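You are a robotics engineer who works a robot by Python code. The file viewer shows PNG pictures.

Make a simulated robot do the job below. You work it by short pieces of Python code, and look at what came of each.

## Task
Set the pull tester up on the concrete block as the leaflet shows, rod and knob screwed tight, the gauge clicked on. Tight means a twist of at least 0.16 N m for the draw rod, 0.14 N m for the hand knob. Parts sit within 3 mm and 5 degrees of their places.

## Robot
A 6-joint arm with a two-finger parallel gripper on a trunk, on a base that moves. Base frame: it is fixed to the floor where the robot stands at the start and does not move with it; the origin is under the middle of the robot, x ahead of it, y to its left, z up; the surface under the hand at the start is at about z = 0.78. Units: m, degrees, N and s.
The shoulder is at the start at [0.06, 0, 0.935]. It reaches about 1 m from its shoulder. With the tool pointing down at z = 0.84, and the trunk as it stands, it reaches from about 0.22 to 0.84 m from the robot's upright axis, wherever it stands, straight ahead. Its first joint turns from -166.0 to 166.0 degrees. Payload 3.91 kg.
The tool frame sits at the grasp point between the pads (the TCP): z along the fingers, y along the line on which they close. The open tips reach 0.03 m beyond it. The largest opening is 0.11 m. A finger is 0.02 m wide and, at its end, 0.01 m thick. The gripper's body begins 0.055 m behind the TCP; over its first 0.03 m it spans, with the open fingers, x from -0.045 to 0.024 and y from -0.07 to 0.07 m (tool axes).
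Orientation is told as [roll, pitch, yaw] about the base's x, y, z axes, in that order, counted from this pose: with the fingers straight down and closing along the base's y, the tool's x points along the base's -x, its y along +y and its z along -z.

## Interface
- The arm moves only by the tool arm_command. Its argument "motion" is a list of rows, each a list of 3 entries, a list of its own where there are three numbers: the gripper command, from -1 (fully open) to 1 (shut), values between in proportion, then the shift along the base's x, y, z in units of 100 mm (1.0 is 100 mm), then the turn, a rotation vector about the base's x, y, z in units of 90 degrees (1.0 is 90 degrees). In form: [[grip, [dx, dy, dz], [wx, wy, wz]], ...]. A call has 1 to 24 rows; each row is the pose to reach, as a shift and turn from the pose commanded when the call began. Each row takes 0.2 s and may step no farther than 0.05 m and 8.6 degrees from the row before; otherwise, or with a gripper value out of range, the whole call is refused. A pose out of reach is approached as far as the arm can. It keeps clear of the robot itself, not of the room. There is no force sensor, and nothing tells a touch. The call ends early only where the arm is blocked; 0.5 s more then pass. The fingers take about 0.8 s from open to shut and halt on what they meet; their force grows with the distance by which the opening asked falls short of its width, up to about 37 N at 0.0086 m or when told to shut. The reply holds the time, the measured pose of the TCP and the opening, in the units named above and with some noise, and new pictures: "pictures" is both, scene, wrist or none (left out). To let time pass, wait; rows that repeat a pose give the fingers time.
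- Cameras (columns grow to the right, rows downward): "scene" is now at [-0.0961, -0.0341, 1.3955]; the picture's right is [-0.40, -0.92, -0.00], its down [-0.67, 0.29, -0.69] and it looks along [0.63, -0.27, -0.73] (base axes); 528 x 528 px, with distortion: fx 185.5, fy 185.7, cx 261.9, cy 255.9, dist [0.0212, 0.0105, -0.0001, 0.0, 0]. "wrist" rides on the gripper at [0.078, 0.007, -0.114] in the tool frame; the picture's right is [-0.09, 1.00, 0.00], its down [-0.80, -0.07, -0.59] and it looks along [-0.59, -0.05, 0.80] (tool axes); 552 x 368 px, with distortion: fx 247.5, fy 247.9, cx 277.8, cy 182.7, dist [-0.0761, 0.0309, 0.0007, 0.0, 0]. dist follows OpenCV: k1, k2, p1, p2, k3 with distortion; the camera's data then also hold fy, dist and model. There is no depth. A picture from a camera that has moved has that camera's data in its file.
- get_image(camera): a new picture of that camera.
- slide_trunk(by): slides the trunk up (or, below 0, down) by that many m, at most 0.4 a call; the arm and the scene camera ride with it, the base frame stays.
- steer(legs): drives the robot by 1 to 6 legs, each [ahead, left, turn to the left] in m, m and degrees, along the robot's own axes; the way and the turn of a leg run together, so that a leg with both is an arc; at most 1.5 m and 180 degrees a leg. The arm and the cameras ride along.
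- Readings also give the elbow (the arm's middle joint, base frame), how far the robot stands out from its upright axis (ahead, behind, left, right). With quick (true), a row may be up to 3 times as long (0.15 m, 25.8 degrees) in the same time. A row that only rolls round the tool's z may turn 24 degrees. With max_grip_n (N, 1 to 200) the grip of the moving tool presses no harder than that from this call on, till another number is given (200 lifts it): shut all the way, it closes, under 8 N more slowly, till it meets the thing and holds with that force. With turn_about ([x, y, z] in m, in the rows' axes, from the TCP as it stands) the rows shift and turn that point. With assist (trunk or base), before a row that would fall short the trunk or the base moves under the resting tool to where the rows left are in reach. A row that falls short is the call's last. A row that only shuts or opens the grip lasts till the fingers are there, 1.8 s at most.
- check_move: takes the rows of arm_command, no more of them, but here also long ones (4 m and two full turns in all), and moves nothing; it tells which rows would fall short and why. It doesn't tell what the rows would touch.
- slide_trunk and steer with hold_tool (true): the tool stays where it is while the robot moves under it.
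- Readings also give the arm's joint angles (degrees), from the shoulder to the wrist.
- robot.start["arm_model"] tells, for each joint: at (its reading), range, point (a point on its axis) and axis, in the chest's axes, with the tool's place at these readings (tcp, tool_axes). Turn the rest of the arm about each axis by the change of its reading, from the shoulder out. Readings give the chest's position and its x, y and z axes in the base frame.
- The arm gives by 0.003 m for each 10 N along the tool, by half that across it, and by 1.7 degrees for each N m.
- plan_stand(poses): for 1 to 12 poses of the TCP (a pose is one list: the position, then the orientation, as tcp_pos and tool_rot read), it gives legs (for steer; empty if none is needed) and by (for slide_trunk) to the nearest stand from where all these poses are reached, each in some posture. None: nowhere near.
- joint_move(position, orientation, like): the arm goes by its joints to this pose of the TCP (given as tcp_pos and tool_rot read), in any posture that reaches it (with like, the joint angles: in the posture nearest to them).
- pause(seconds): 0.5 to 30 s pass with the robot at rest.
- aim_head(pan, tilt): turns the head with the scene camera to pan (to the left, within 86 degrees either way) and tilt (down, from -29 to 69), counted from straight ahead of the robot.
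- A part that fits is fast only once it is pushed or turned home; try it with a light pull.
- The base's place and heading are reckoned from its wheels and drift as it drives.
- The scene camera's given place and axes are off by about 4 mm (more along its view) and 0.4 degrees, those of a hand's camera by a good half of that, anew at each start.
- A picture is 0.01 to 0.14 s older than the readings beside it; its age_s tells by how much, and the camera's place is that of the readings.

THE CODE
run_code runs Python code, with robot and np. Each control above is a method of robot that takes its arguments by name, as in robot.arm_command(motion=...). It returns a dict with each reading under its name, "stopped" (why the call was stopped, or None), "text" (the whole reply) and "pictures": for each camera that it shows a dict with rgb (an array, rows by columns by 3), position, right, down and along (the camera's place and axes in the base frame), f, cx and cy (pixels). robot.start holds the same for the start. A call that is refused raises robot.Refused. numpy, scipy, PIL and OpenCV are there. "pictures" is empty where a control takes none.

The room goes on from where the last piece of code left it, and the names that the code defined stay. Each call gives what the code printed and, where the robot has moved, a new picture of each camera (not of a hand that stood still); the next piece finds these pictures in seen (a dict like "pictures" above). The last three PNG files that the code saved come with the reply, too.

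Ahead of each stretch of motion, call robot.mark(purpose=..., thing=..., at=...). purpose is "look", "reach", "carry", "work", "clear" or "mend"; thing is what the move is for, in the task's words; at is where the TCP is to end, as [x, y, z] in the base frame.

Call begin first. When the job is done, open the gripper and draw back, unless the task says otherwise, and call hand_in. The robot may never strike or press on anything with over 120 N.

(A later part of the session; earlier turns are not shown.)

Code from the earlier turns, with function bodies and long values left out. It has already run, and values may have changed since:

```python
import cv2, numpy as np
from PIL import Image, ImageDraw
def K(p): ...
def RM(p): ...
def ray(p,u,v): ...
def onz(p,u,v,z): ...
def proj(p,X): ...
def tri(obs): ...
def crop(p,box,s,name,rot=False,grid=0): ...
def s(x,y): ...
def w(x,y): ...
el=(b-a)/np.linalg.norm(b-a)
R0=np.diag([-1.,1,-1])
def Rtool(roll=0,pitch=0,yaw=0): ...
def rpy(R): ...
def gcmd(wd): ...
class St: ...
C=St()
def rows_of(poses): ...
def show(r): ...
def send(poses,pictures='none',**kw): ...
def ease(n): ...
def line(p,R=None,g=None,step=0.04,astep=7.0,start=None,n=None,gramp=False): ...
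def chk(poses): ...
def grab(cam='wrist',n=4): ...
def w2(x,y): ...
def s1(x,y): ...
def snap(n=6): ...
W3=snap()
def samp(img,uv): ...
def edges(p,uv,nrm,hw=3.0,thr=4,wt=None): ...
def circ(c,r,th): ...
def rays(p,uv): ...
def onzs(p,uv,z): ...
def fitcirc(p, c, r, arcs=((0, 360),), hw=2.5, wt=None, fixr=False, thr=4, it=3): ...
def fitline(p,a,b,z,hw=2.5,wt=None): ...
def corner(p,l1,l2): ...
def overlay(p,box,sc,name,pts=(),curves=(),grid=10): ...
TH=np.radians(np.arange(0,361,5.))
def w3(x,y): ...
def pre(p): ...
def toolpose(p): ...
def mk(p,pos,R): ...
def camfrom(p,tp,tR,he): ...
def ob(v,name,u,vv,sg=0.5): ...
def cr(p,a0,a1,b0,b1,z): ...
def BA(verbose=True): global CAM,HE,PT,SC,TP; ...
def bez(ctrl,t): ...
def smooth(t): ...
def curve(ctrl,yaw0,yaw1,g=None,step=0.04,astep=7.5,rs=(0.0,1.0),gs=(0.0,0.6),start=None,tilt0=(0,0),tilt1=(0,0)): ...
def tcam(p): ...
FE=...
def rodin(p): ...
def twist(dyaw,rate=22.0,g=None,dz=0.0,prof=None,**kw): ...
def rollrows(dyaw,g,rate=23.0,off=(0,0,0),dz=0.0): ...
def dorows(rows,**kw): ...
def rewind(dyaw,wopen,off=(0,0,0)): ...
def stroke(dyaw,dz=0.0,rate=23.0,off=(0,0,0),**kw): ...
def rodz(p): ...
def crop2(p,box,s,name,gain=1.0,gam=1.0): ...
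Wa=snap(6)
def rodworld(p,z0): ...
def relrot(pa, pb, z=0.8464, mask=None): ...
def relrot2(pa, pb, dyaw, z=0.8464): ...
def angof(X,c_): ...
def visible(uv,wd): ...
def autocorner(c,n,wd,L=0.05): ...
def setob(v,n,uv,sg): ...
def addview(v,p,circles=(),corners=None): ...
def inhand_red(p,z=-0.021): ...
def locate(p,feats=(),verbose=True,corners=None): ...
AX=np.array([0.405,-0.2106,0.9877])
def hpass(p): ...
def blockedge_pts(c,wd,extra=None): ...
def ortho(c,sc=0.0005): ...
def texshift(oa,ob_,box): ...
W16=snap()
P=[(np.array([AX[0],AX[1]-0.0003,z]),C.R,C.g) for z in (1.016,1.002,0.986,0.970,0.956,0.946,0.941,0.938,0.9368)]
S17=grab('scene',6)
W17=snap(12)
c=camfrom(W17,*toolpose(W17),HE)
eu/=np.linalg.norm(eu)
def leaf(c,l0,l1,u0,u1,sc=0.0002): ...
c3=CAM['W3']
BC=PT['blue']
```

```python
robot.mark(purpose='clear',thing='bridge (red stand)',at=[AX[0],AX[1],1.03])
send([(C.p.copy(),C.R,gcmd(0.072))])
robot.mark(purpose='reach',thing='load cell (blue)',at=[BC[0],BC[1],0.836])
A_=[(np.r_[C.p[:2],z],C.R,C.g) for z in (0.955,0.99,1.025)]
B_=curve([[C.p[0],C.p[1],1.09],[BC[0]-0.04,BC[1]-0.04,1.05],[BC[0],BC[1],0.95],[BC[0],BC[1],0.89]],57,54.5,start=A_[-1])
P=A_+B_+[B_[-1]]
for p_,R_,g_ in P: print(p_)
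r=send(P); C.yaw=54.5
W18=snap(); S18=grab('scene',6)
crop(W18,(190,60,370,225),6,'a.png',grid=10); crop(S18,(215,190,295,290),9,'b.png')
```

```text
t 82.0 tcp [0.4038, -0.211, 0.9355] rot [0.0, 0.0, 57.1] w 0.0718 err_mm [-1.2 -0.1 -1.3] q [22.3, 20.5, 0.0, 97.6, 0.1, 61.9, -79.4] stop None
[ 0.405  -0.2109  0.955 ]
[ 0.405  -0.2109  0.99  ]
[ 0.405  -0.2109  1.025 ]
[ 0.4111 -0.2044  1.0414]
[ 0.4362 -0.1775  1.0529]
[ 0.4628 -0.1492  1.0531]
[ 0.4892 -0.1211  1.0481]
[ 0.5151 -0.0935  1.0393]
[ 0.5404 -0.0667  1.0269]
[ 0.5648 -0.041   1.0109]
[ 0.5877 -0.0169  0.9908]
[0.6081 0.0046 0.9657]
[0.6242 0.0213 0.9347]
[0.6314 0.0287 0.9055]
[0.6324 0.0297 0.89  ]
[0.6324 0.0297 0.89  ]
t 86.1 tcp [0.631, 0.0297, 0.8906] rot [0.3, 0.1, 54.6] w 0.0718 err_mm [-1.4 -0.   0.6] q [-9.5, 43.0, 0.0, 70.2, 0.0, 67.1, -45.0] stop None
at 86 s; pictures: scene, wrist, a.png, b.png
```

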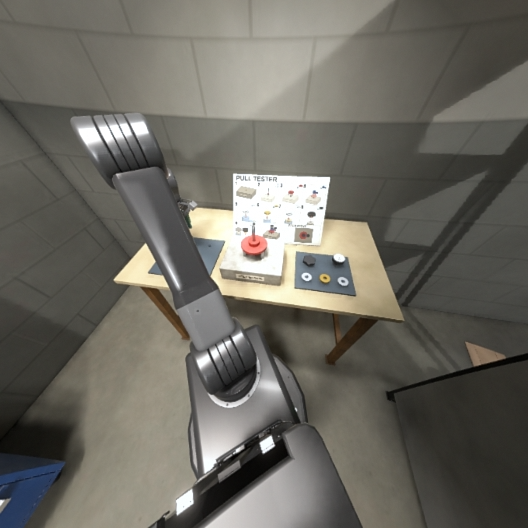

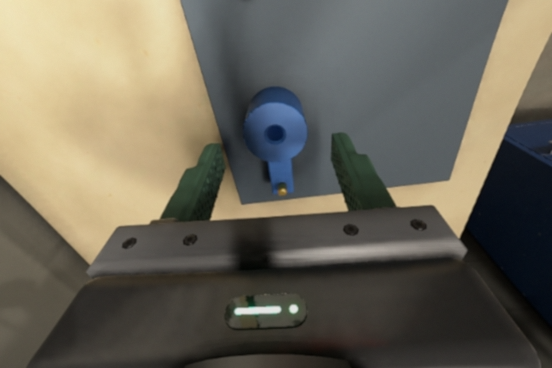

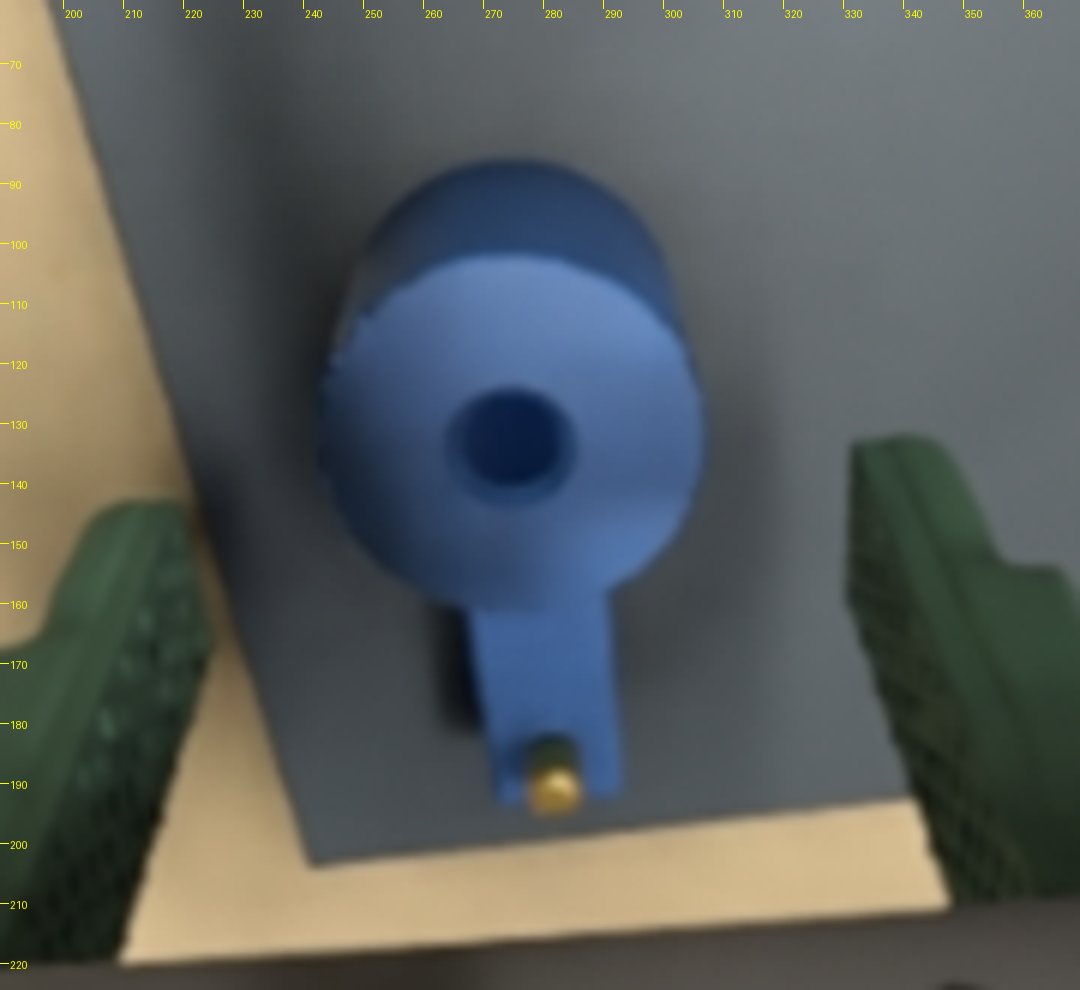

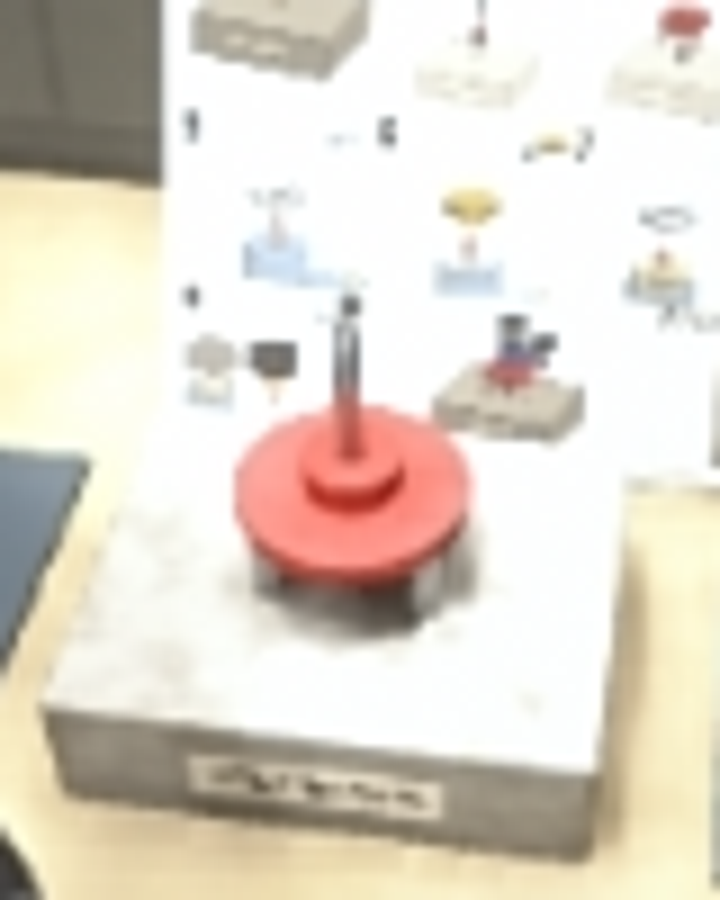

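```python
addview('W18',W18)
c=camfrom(W18,*locate(W18),HE)
ft=fitcirc(c,BC,0.0246,arcs=((225,410),),wt=(0,-1,-1),thr=2); fb=fitcirc(c,np.r_[BC[:2],0.7866],0.0246,arcs=((215,340),),wt=(1,1,0),thr=1)
fh=fitcirc(c,BC,0.0083,arcs=((-60,80),),wt=(1,1,1),hw=1.5,thr=1,fixr=True)
for f in (ft,fb,fh): print(f['c'],f['r'],f['rms'],f['uv'])
setob('W18','blue',ft['uv'],0.3)
ob('W18','nip0',282.0,190.8,0.4); ob('W3','nip0',296.4,202.6,0.4); ob('S','nip0',*s(303,352)[1:],1.0); ob('W0','nip0',*w(1471,737)[1:],1.0)
BA(False); print(PT['blue'],PT['nip0'],angof(PT['nip0'],PT['blue']),TP['W18'][0],rpy(TP['W18'][1]),PT['rtop'])
c=CAM['W18']
for z in (0.806,0.81):
    l1=fitline(c,(268,164),(272,189),z); l2=fitline(c,(291,161),(293,189),z)
    print(z,[round(np.degrees(np.arctan2(l['d'][1],l['d'][0])),1) for l in (l1,l2)], angof(onz(c,281.5,186,z),PT['blue']), angof(onz(c,283,192.6,z),PT['blue']), np.cross(l1['d'],l2['o']-l1['o'])[2])
overlay(W18,(230,75,320,205),8,'a.png',pts=[f['e'] for f in (ft,fb,fh)],curves=[proj(c,circ(f['c'],f['r'],TH)) for f in (ft,fb)])
```

```text
W18 [('LFL', [0.1, -0.0])]
seen ['LFL'] res [-0. -0.] 
 pose [0.6312 0.0292 0.8897] [ 0.287   0.1131 54.5023] readings [0.6312 0.0292 0.8897] [ 0.2931  0.1124 54.5118]
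[0.6325 0.0297 0.8309] 0.02445974804424489 0.15839761029885296 [274.613  134.0107]
[0.6329 0.0302 0.7866] 0.025067278881755643 0.07246420302760222 [274.8387 113.7597]
[0.6325 0.0301 0.8309] 0.0083 0.08841473252594287 [275.0232 134.363 ]
he mm [ 2.5993  1.1381 -0.249 ] deg [-0.1892 -0.1044  0.1304] sd [0.4723 0.3052 1.0381] [0.0559 0.095  0.0852] fing [0.0094 0.0298] cost 45.925167259536714 325
[0.6326 0.0298 0.8307] [0.669  0.0819 0.8207] (np.float64(55.0), np.float64(0.0636)) [0.6312 0.0293 0.8898] [ 0.2789  0.1085 54.5105] [ 0.4049 -0.2105  0.9877]
0.806 [np.float64(55.8), np.float64(55.3)] (np.float64(54.6), np.float64(0.0688)) (np.float64(55.2), np.float64(0.0774)) 0.020937767257911855
0.81 [np.float64(55.8), np.float64(55.3)] (np.float64(54.7), np.float64(0.0657)) (np.float64(55.3), np.float64(0.0742)) 0.020516284516947536
at 86 s; pictures: a.png
```

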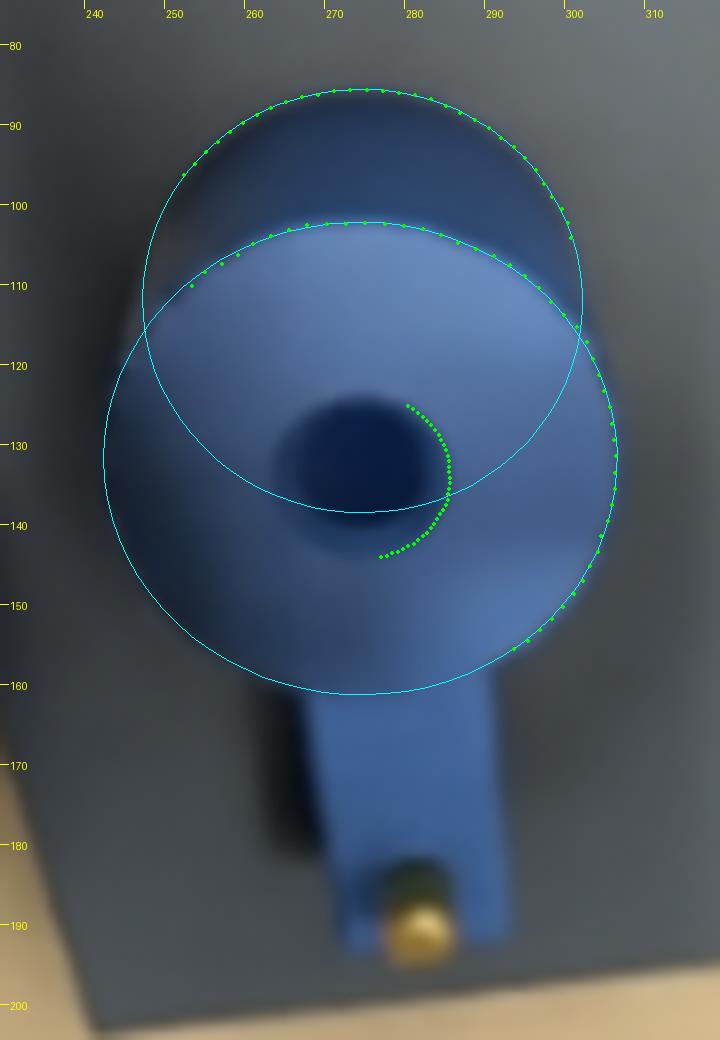

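```python
C.p=TP['W18'][0].copy(); C.R=Rtool(0.15,0.05,54.5); BC=PT['blue'].copy()
P=line([0.6326,0.0299,0.837],Rtool(0,0,54.5),g=gcmd(0.061),n=4,gramp=True)
r=send(P+[(P[-1][0],P[-1][1],1.0)]*2)
W19=snap()
def inhand_blue(p,z=-0.0063):
    ct=tcam(p)
    ft=fitcirc(ct,[0,0,z],0.0245,arcs=((215,325),),wt=(0,-1,-1),thr=1,hw=4,fixr=True); fb=fitcirc(ct,[0,0,z-0.0441],0.025,arcs=((220,320),),wt=(1,1,0),thr=1,hw=4,fixr=True)
    print('top',ft['c']*1e3,round(ft['rms'],2),'bottom',fb['c']*1e3,round(fb['rms'],2)); return ft,fb
ft,fb=inhand_blue(W19); print(toolpose(W19)[0],rpy(toolpose(W19)[1]))
overlay(W19,(200,80,350,225),7,'a.png',pts=[ft['e'],fb['e']],curves=[proj(tcam(W19),[[0,y,-0.028],[0.07,y,-0.028]]) for y in (-0.01,0.01)])
```

```text
t 88.7 tcp [0.6317, 0.0299, 0.837] rot [0.1, 0.0, 54.4] w 0.0496 err_mm [-0.9  0.   0. ] q [-9.5, 46.9, 0.0, 72.8, 0.1, 60.2, -44.9] stop None
top [ 0.8783  0.4061 -6.3   ] 0.16 bottom [  1.5406   0.0404 -50.4   ] 0.06
[0.6324 0.0303 0.8368] [ 0.117  -0.096  54.3994]
at 89 s; pictures: scene, wrist, a.png
```

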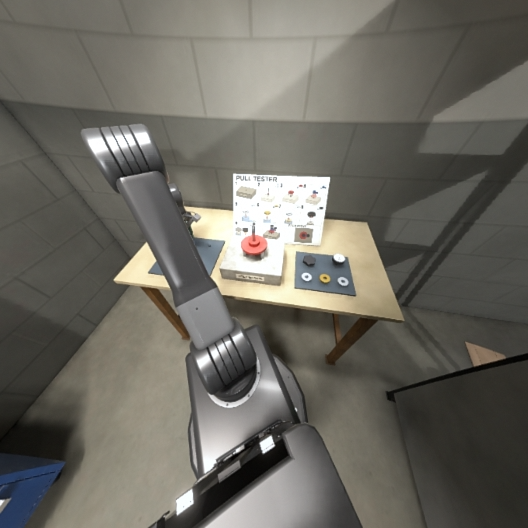

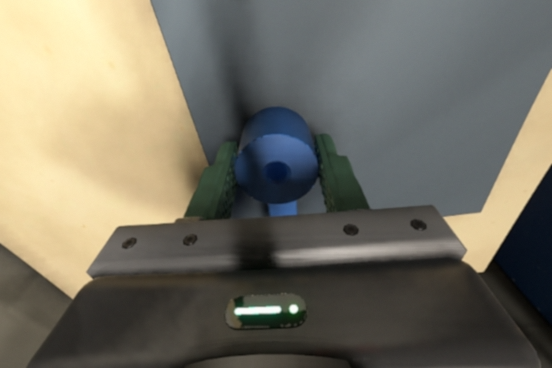

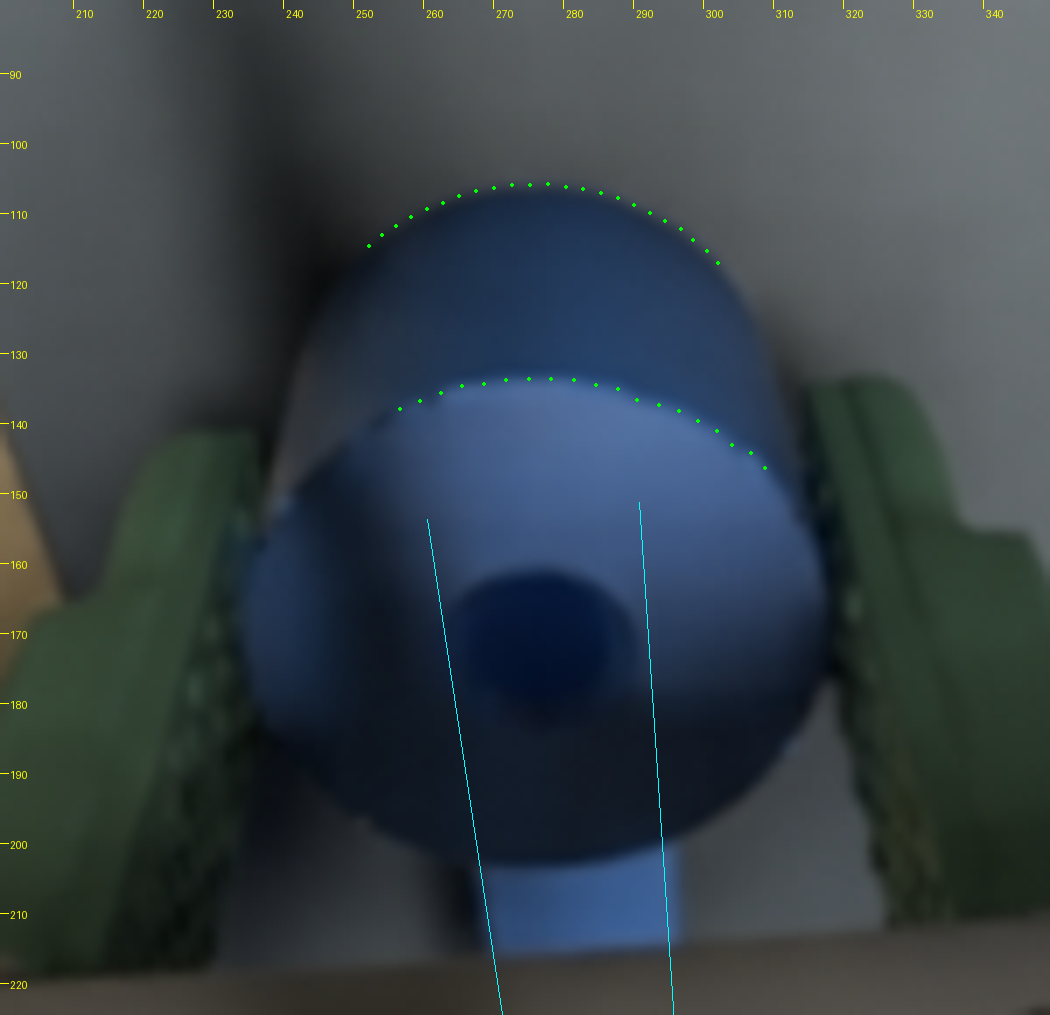

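```python
T=np.array([0.4055,-0.2094,1.045])
robot.mark(purpose='carry',thing='load cell (blue)',at=[T[0],T[1],0.967])
A_=curve([[BC[0],BC[1],1.0],[0.54,-0.07,1.12],[T[0],T[1],1.11],[T[0],T[1],1.052]],54.5,-123.2,rs=(0.04,0.9),step=0.03,astep=8.3)
P=A_+[(T,A_[-1][1],C.g)]*2
for p_,R_,g_ in P: print(p_,round(np.hypot(*(p_-AX)[:2]),3),rpy(R_)[2].round(1))
chk(P)
```

```text
[0.6323 0.0296 0.8518] 0.331 54.5
[0.6299 0.027  0.8813] 0.327 51.1
[0.6251 0.0219 0.9101] 0.32 44.3
[0.6182 0.0144 0.937 ] 0.31 36.2
[0.6103 0.006  0.9594] 0.298 28.0
[ 0.6018 -0.003   0.9785] 0.286 19.8
[ 0.5929 -0.0125  0.9951] 0.273 11.6
[ 0.5835 -0.0225  1.0097] 0.259 3.4
[ 0.5739 -0.0327  1.0227] 0.245 -4.9
[ 0.564  -0.0432  1.0343] 0.231 -13.1
[ 0.5538 -0.054   1.0446] 0.216 -21.3
[ 0.5433 -0.065   1.0537] 0.201 -29.5
[ 0.5327 -0.0763  1.0617] 0.185 -37.7
[ 0.5218 -0.0877  1.0687] 0.17 -45.9
[ 0.5108 -0.0993  1.0746] 0.154 -54.1
[ 0.4995 -0.1111  1.0796] 0.137 -62.3
[ 0.4882 -0.1231  1.0835] 0.121 -70.6
[ 0.4766 -0.1352  1.0863] 0.104 -78.8
[ 0.4649 -0.1474  1.0879] 0.087 -87.0
[ 0.4531 -0.1598  1.0882] 0.07 -95.2
[ 0.4412 -0.1722  1.0869] 0.053 -103.4
[ 0.4293 -0.1846  1.0834] 0.036 -111.6
[ 0.4176 -0.1969  1.0766] 0.019 -119.8
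[ 0.4076 -0.2072  1.0633] 0.004 -123.2
[ 0.4055 -0.2094  1.052 ] 0.001 -123.2
[ 0.4055 -0.2094  1.045 ] 0.001 -123.2
[ 0.4055 -0.2094  1.045 ] 0.001 -123.2
every row is in reach
at 89 s; pictures: scene, wrist
```

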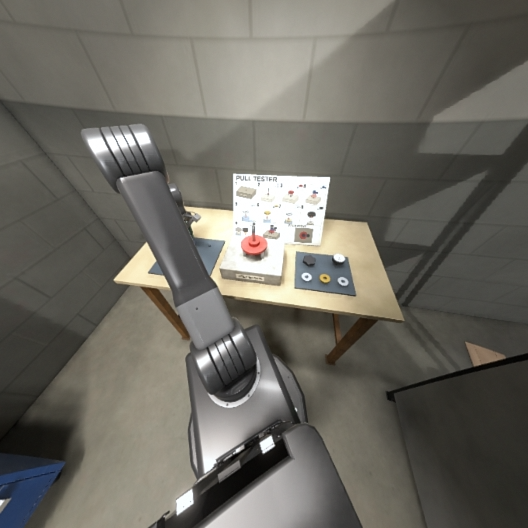

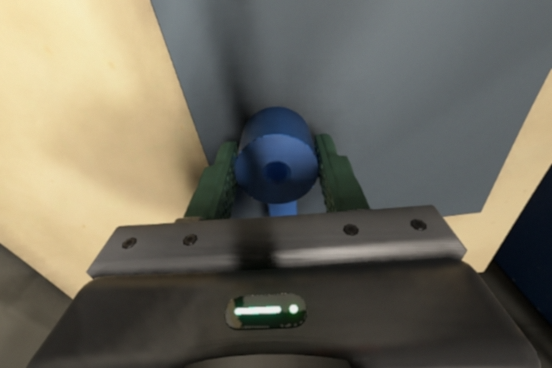

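```python
P=curve([[BC[0],BC[1],1.0],[0.54,-0.07,1.12],[T[0],T[1],1.11],[T[0],T[1],1.045]],54.5,-123.2,rs=(0.0,0.9),step=0.034,astep=8.45)
print(len(P))
r=send(P+[P[-1]]); C.yaw=-123.2
W20=snap()
ft,fb=inhand_blue(W20)
tp,tR=locate(W20,['wL','wR','br'])
print('hole - rod mm',(tp+tR@R0.T@np.array([0.0013,0.0002,-0.0504])-AX)*1000)
c=camfrom(W20,tp,tR,HE)
fd=fitcirc(c,[AX[0],AX[1],0.9013],0.0512,arcs=((185,355),),wt=(-1,1,1),hw=4); print(fd['c'],fd['r'],fd['rms'])
overlay(W20,(180,40,380,225),6,'a.png',pts=[ft['e'],fb['e'],fd['e']])
```

```text
24
t 94.6 tcp [0.406, -0.2093, 1.0445] rot [-0.2, 0.1, -123.2] w 0.0496 err_mm [ 0.5  0.1 -0.5] q [22.1, 13.8, 0.0, 86.7, 0.2, 79.7, 101.2] stop None
t 94.9 tcp [0.406, -0.2094, 1.0445] rot [-0.2, 0.1, -123.2] w 0.0496 err_mm [ 0.5  0.  -0.5] q [22.1, 13.8, 0.0, 86.7, 0.2, 79.7, 101.1] stop None
top [-0.9703  1.2208 -6.3   ] 0.0 bottom [  0.0557   3.2489 -50.4   ] 0.46
no landmarks; readings [ 0.4058 -0.2094  1.0436]
hole - rod mm [0.182  0.2516 5.464 ]
[ 0.4049 -0.2105  0.9013] 0.0519983798296955 0.431669026780208
at 95 s; pictures: scene, wrist, a.png
```

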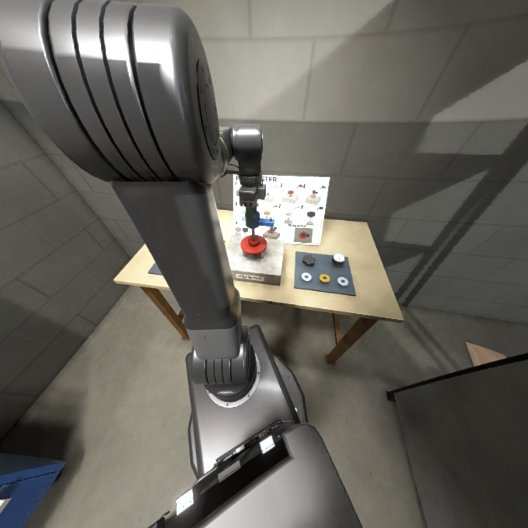

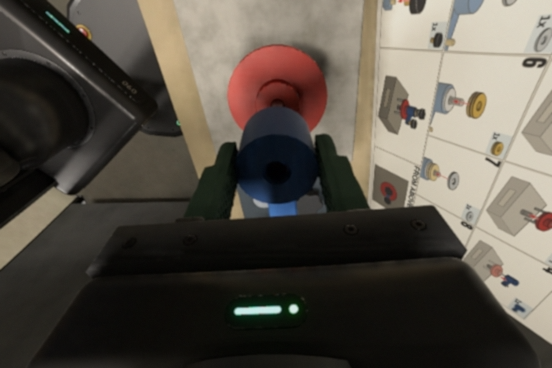

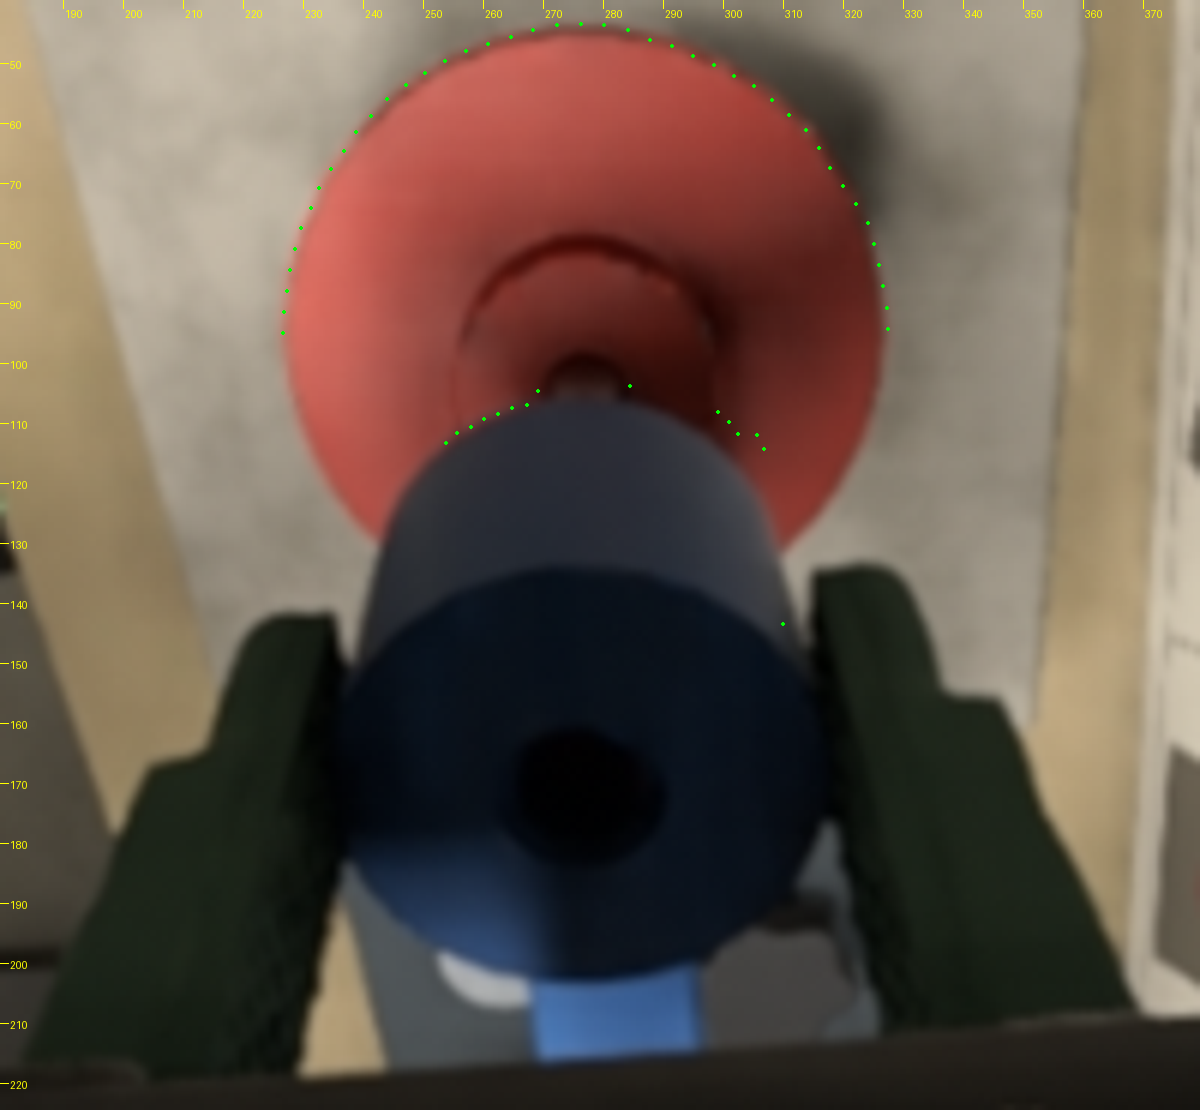

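```python
P=[(np.array([T[0],T[1],z]),C.R,C.g) for z in (1.041,1.037,1.033,1.029,1.026)]
r=send(P)
if r['tcp_pos'][2]-1.026<0.002 and not r['stopped']:
    P=[(np.array([T[0],T[1],z]),C.R,C.g) for z in (1.018,1.005,0.991,0.979,0.972,0.968,0.966)]
    r=send(P+[P[-1]])
W21=snap(); print(toolpose(W21)[0],rpy(toolpose(W21)[1]))
crop2(W21,(180,40,380,225),5,'a.png',gain=1.6)
S21=grab('scene',6); crop(S21,(215,190,295,290),9,'b.png')
```

```text
t 96.2 tcp [0.4057, -0.2091, 1.0259] rot [-0.2, 0.0, -123.2] w 0.0496 err_mm [ 0.2  0.3 -0.1] q [21.9, 14.7, 0.0, 88.8, 0.1, 76.7, 101.3] stop None
t 97.9 tcp [0.4055, -0.209, 0.9696] rot [-0.1, -0.1, -123.3] w 0.0496 err_mm [0.  0.4 3.6] q [21.8, 18.1, 0.0, 94.6, -0.1, 67.3, 101.5] stop None
[ 0.4052 -0.2091  0.9689] [  -0.0707   -0.1624 -123.3628]
at 98 s; pictures: scene, wrist, a.png, b.png
```

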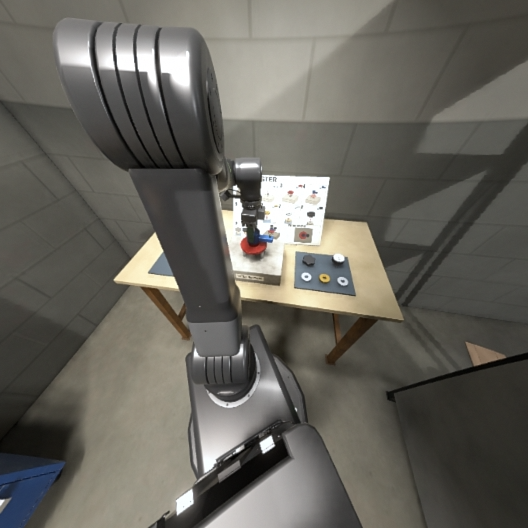

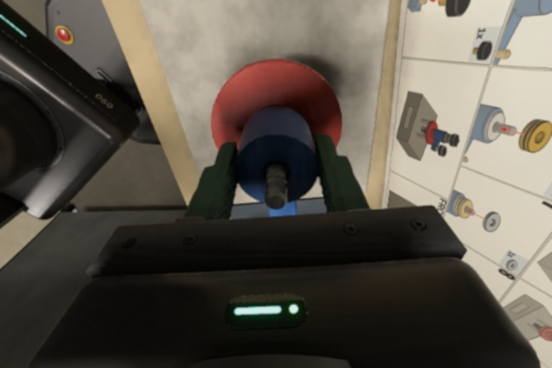

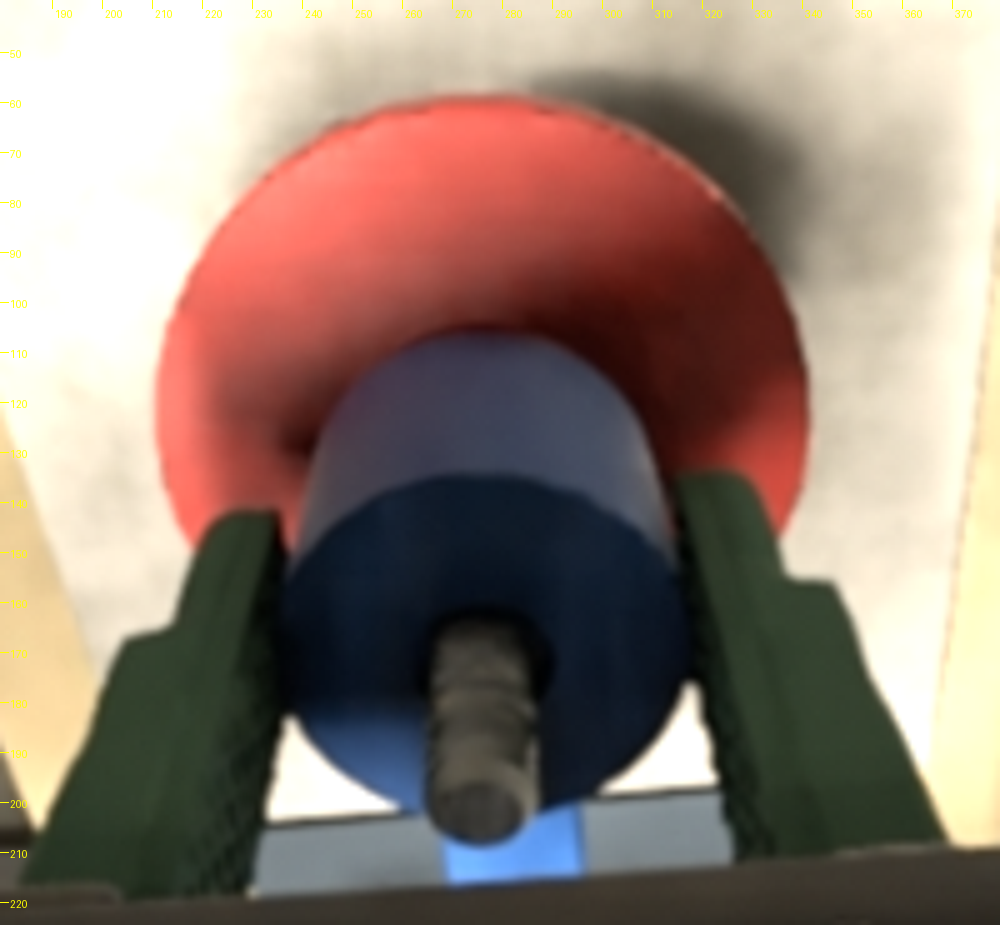

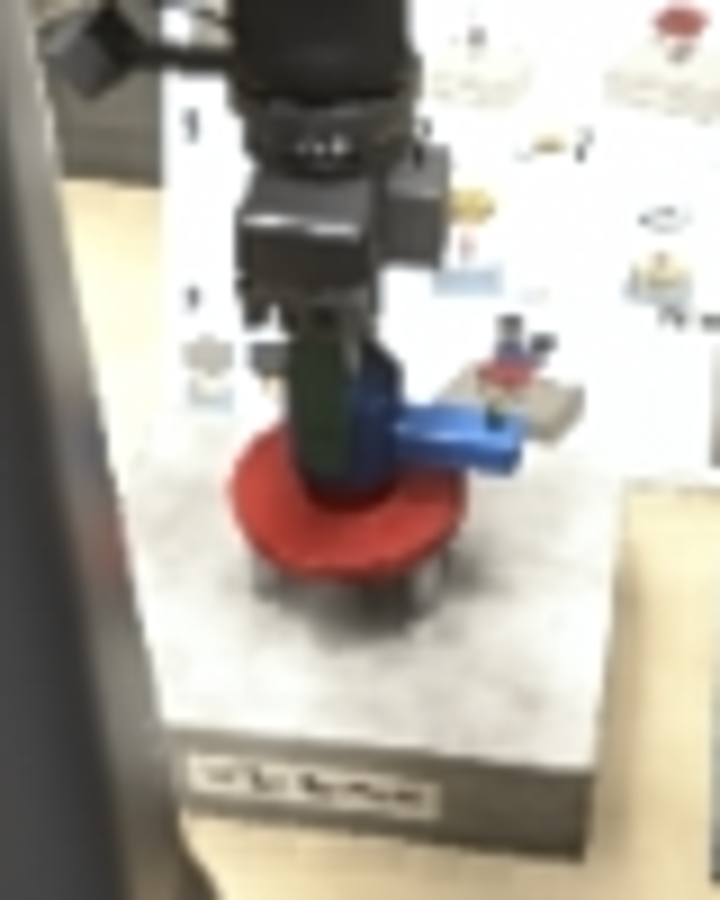

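```python
Image.fromarray(np.hstack([leaf(camfrom(W20,*toolpose(W20),HE),0.0,0.17,-0.01,0.12),leaf(CAM['W0'],0.0,0.17,-0.01,0.12)])).save('b.png')
robot.mark(purpose='clear',thing='load cell (blue)',at=[T[0],T[1],1.03])
send([(C.p+[0,0,0.002],C.R,1.0),(C.p+[0,0,0.002],C.R,gcmd(0.066))])
WL=PT['wL'].copy()
robot.mark(purpose='reach',thing='first washer',at=[WL[0],WL[1],0.823])
A_=[(np.r_[C.p[:2],z],C.R,C.g) for z in (0.988,1.022)]
B_=curve([[C.p[0],C.p[1],1.08],[WL[0]+0.02,WL[1]+0.02,1.06],[WL[0],WL[1],0.95],[WL[0],WL[1],0.86]],-123.2,-95,start=A_[-1],g=gcmd(0.056),gs=(0.4,0.9))
P=A_+B_+[B_[-1]]
for p_,R_,g_ in P: print(p_,round(np.hypot(*(p_-AX)[:2]),3))
r=send(P); C.yaw=-95
W22=snap(); S22=grab('scene',6)
crop(W22,(150,40,400,225),5,'a.png',grid=10)
```

```text
t 98.8 tcp [0.4063, -0.2088, 0.9678] rot [-0.1, -0.1, -123.2] w 0.0655 err_mm [ 0.8  0.6 -0.2] q [21.8, 18.2, 0.0, 94.8, -0.1, 67.1, 101.5] stop None
[ 0.4055 -0.2094  0.988 ] 0.001
[ 0.4055 -0.2094  1.022 ] 0.001
[ 0.3991 -0.2158  1.0394] 0.008
[ 0.3716 -0.243   1.0504] 0.047
[ 0.3429 -0.2715  1.0461] 0.087
[ 0.3156 -0.2986  1.0328] 0.125
[ 0.291  -0.323   1.0114] 0.16
[ 0.2706 -0.3433  0.9827] 0.189
[ 0.2559 -0.3579  0.9477] 0.21
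[ 0.2475 -0.3663  0.9087] 0.221
[ 0.2449 -0.3689  0.8763] 0.225
[ 0.2446 -0.3692  0.86  ] 0.226
[ 0.2446 -0.3692  0.86  ] 0.226
t 101.6 tcp [0.2458, -0.3692, 0.8561] rot [-0.1, 0.1, -94.9] w 0.0561 err_mm [ 1.2 -0.  -3.9] q [54.2, 29.2, 0.0, 101.3, -0.1, 49.7, 40.9] stop None
at 102 s; pictures: scene, wrist, b.png, a.png
```

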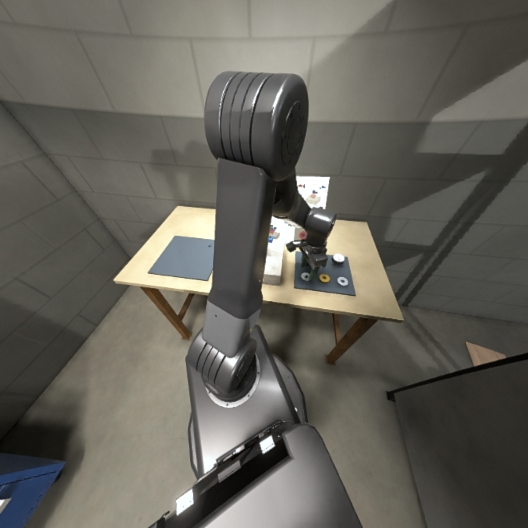

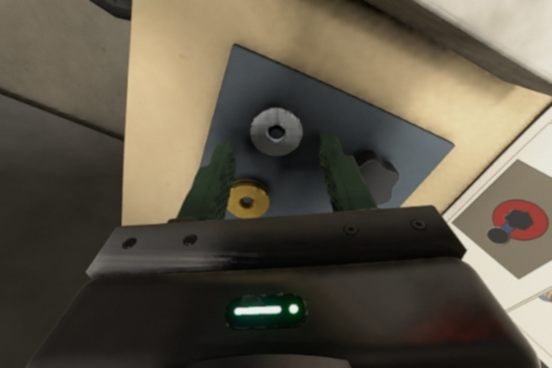

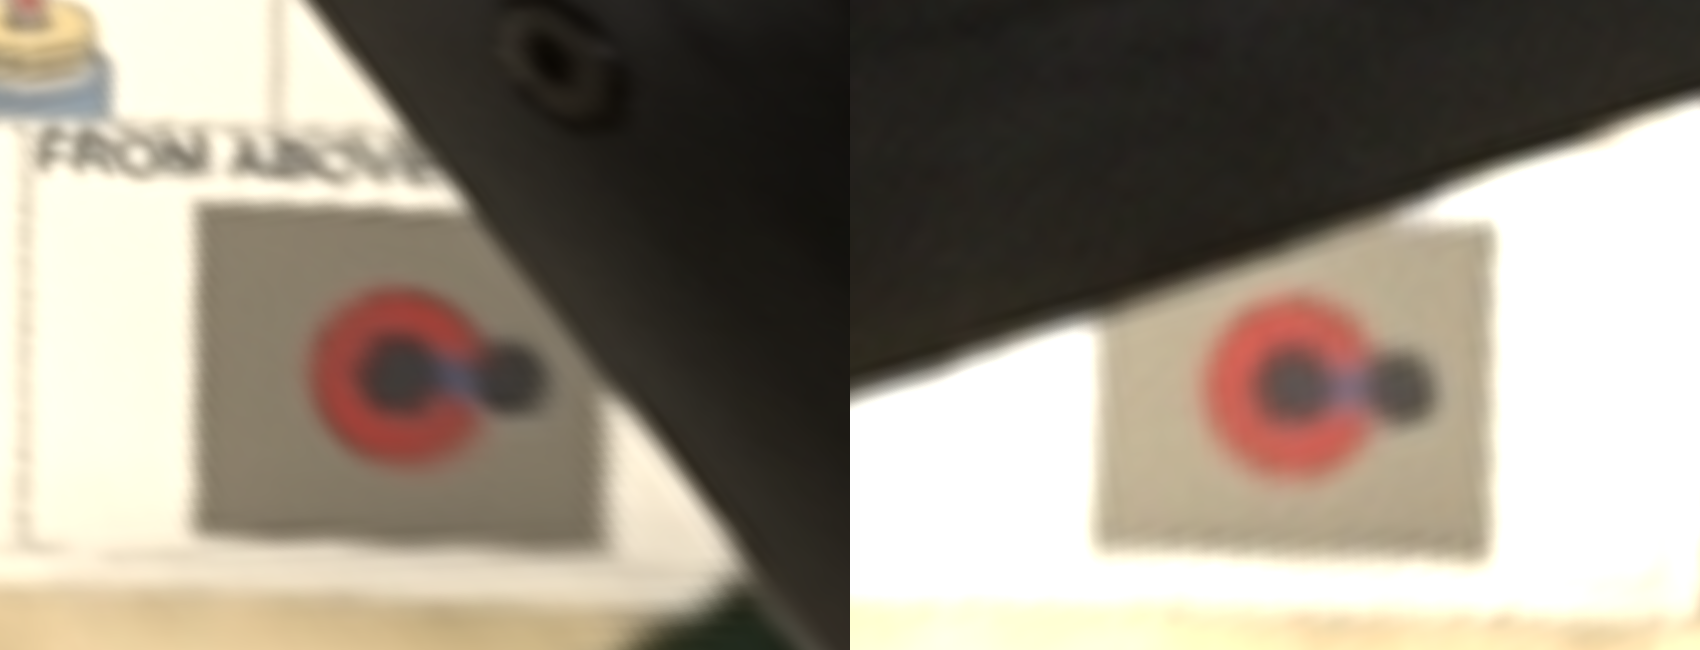

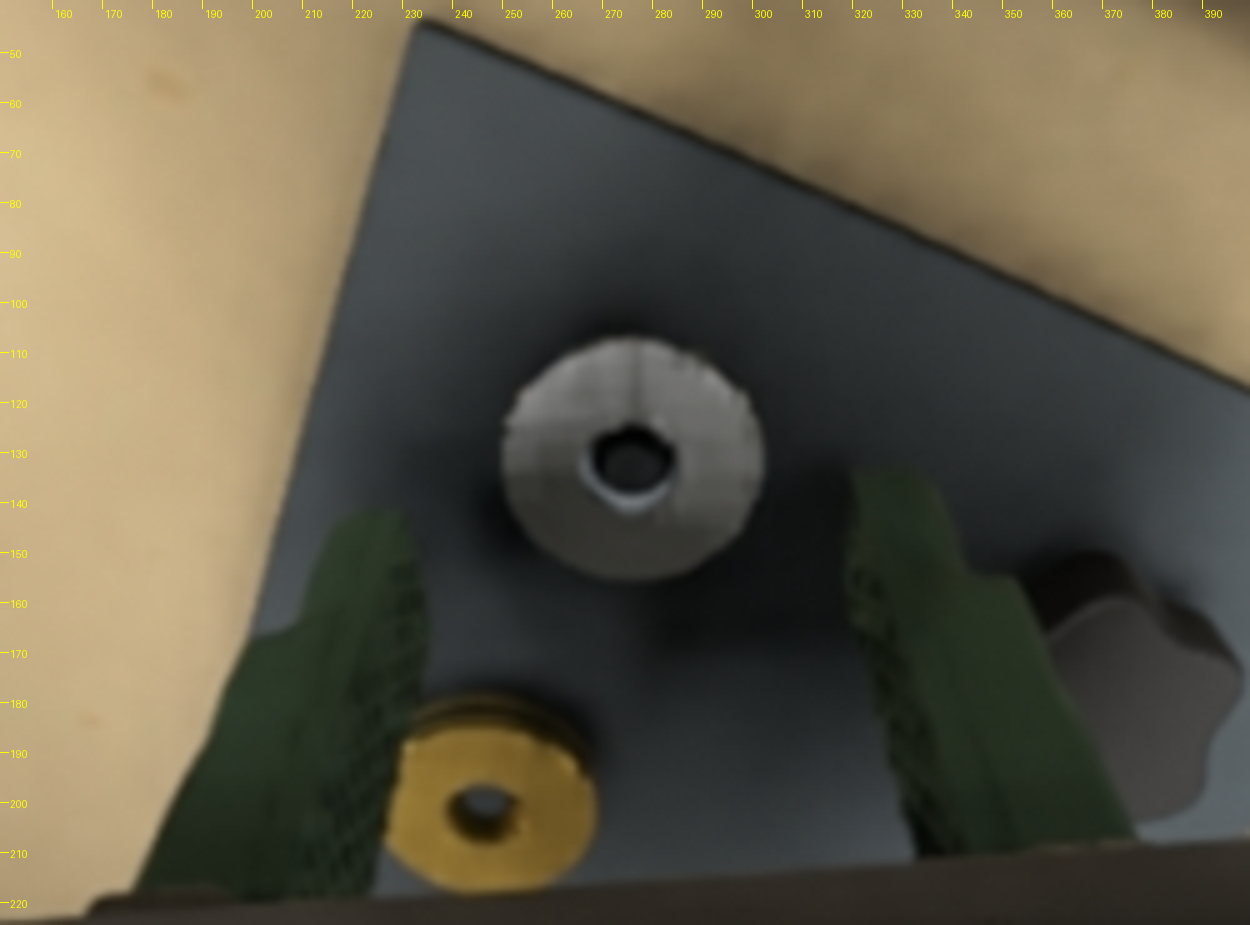

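```python
FE['br']=(0.0195,dict(wt=(-1,-1,0),thr=2)); FE['wL']=(0.0195,dict(wt=(-1,-1,-1),thr=1.5)); FE['wR']=FE['wL']
addview('W22',W22,['wL'])
c=camfrom(W22,*toolpose(W22),HE)
f=fitcirc(c,PT['br'],0.0195,arcs=((240,420),),wt=(-1,-1,0),hw=3,thr=2,fixr=True); print(f['uv'],f['rms'],proj(c,PT['br'])); setob('W22','br',f['uv'],0.4)
BA(False)
for n in ('wL','wR','br','knob','gauge','mB','rtop'): print(n,PT[n])
print(TP['W22'][0],rpy(TP['W22'][1]),toolpose(W22)[0])
c=CAM['W22']
overlay(W22,(215,95,315,225),9,'a.png',curves=[proj(c,circ(PT[n]-[0,0,d],0.0195,TH)) for n,d in (('wL',0),('br',0),('br',0.01))])
c=CAM['Wa']; u=proj(c,PT['wL'])[0]
im=crop2(Wa,(430,55,552,125),10,'b.png',gain=1.6)
d=ImageDraw.Draw(im)
for n,dz in (('wL',0.004),('br',0.010)):
    d.line([((q[0]-430+.5)*10,(q[1]-55+.5)*10) for q in proj(c,circ(PT[n]-[0,0,dz],0.0195,TH))],fill=(0,255,255))
im.save('b.png')
```

```text
W22 [('mB', [-1.0, 1.8]), ('mC', [-1.2, 0.8]), ('wL', [1.4, 1.0], np.float64(19.6))]
[246.7545 202.5367] 0.3220128016431624 [[245.4038 201.9631]]
he mm [ 2.8827  1.1027 -0.4417] deg [-0.198  -0.1369  0.108 ] sd [0.4364 0.2943 1.0205] [0.0536 0.0922 0.0784] fing [0.0095 0.0299] cost 50.60007429639761 339
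wL [ 0.2454 -0.3692  0.7986]
wR [ 0.1696 -0.4875  0.7985]
br [ 0.208  -0.4281  0.8047]
knob [ 0.3091 -0.4232  0.8103]
gauge [ 0.2592 -0.5328  0.8236]
mB [ 0.2273 -0.3054  0.7863]
rtop [ 0.4049 -0.2106  0.9877]
[ 0.2456 -0.3691  0.8568] [ -0.0801   0.036  -94.948 ] [ 0.2457 -0.3695  0.8567]
at 102 s; pictures: a.png, b.png
```

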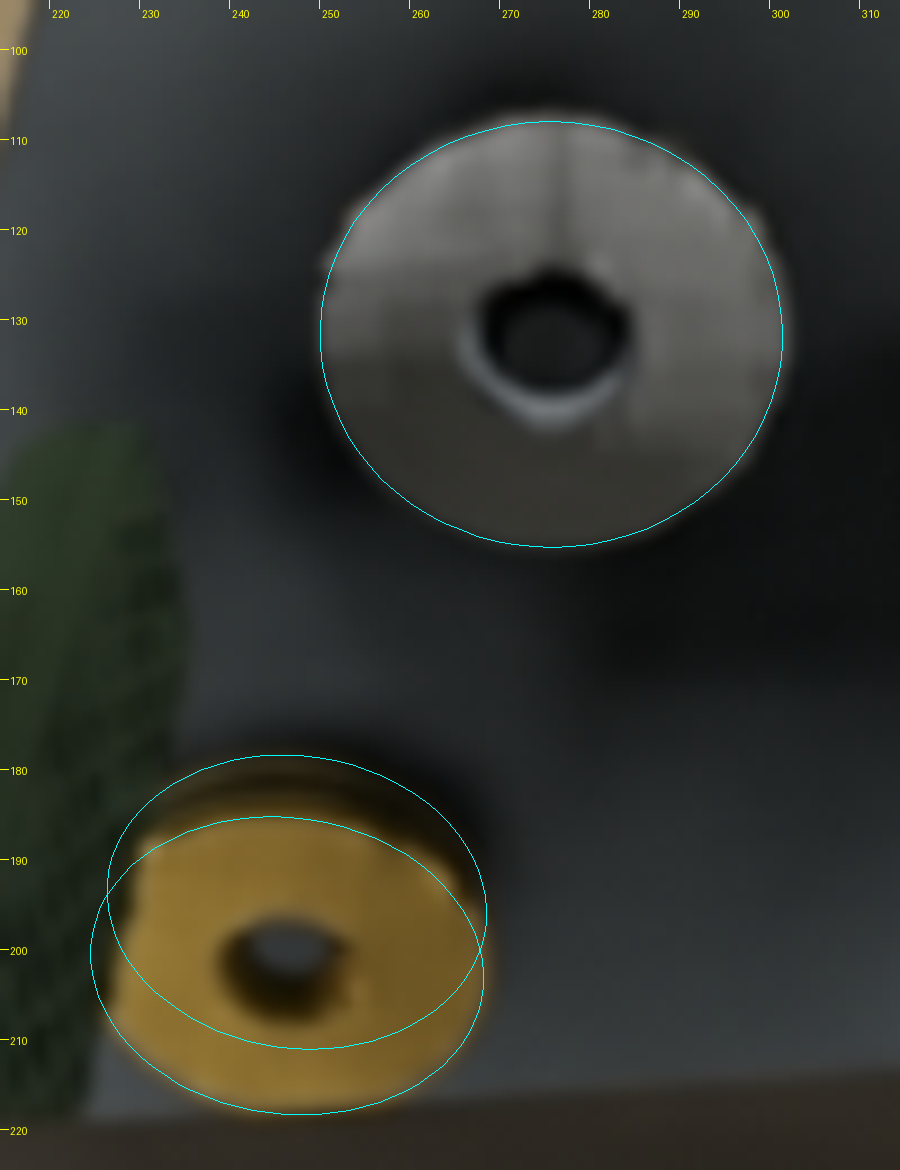

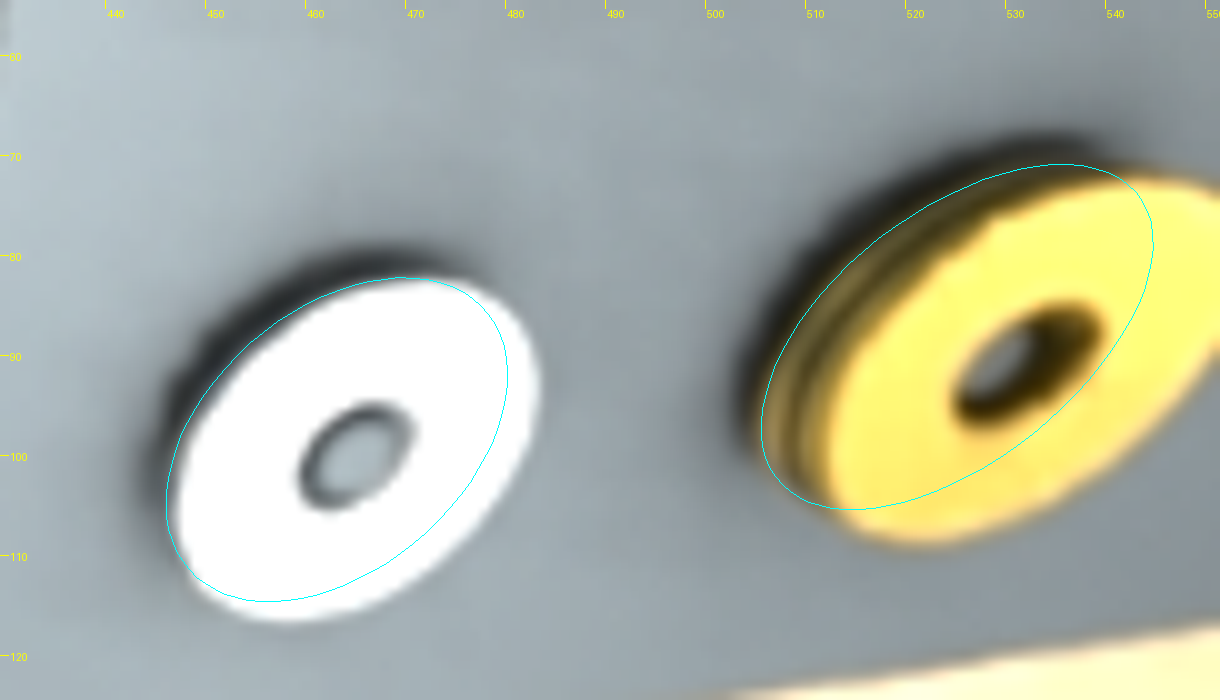

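```python
WL=PT['wL'].copy(); C.p=np.array([0.2453,-0.3691,0.858])
P=line([WL[0],WL[1],0.8232],g=gcmd(0.05),n=4,gramp=True)
r=send(P+[P[-1]])
W23=snap(); tp,tR=locate(W23,['wL']); print('washer in hand mm',R0@tR.T@(WL-tp)*1000)
```

```text
t 103.4 tcp [0.2455, -0.3694, 0.8249] rot [-0.4, -0.2, -95.1] w 0.0504 err_mm [ 0.1 -0.2  1.7] q [54.0, 32.9, 0.0, 103.1, -0.6, 44.2, 41.5] stop None
seen ['mB', 'wL'] res [ 0.2  0.  -0.2 -0. ] 
 pose [ 0.2456 -0.3686  0.8241] [ -0.3494  -0.1581 -95.1056] readings [ 0.2454 -0.3685  0.8243] [ -0.3589  -0.1512 -95.0531]
washer in hand mm [  0.5544   0.0329 -25.5147]
at 103 s; pictures: scene, wrist
```

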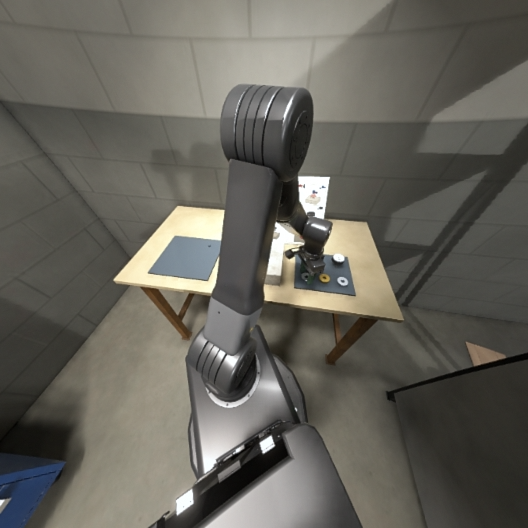

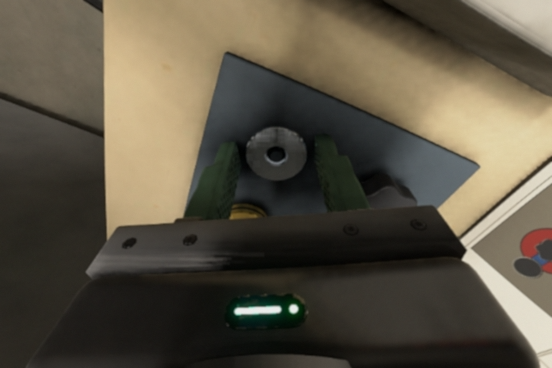

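```python
p1=C.p+[0,0,-0.0014]
r=send([(p1,C.R,C.g),(p1,C.R,gcmd(0.033))])
W24=snap()
def inhand_disc(p,z,r_=0.0195,arcs=((205,335),(30,150)),wt=None,thr=1.0,hw=3):
    ct=tcam(p); f=fitcirc(ct,[0,0,z],r_,arcs=arcs,wt=wt,thr=thr,hw=hw); print('in hand',f['c']*1e3,'r',round(f['r']*1e3,2),'rms',round(f['rms'],2)); return f
tp,tR=locate(W24); print('washer z in hand',(WL-tp)[2]*1000)
f=inhand_disc(W24,(WL-tp)[2],wt=(-1,-1,-1))
overlay(dict(W24,rgb=W24['rgb']*1.8),(220,110,330,200),9,'a.png',pts=[f['e']])
```

```text
t 104.9 tcp [0.2442, -0.37, 0.8235] rot [-0.3, 0.1, -95.0] w 0.0392 err_mm [-1.2 -0.8  1.7] q [54.2, 33.0, 0.0, 102.9, -0.4, 44.1, 41.1] stop None
seen ['mB'] res [ 0.1 -0.1] 
 pose [ 0.2455 -0.3696  0.8235] [ -0.2256   0.0506 -95.0455] readings [ 0.2438 -0.3699  0.8237] [ -0.2372   0.049  -94.9976]
washer z in hand -24.90229104671815
in hand [  0.6648   0.5316 -24.9023] r 19.65 rms 0.29
at 105 s; pictures: scene, wrist, a.png
```

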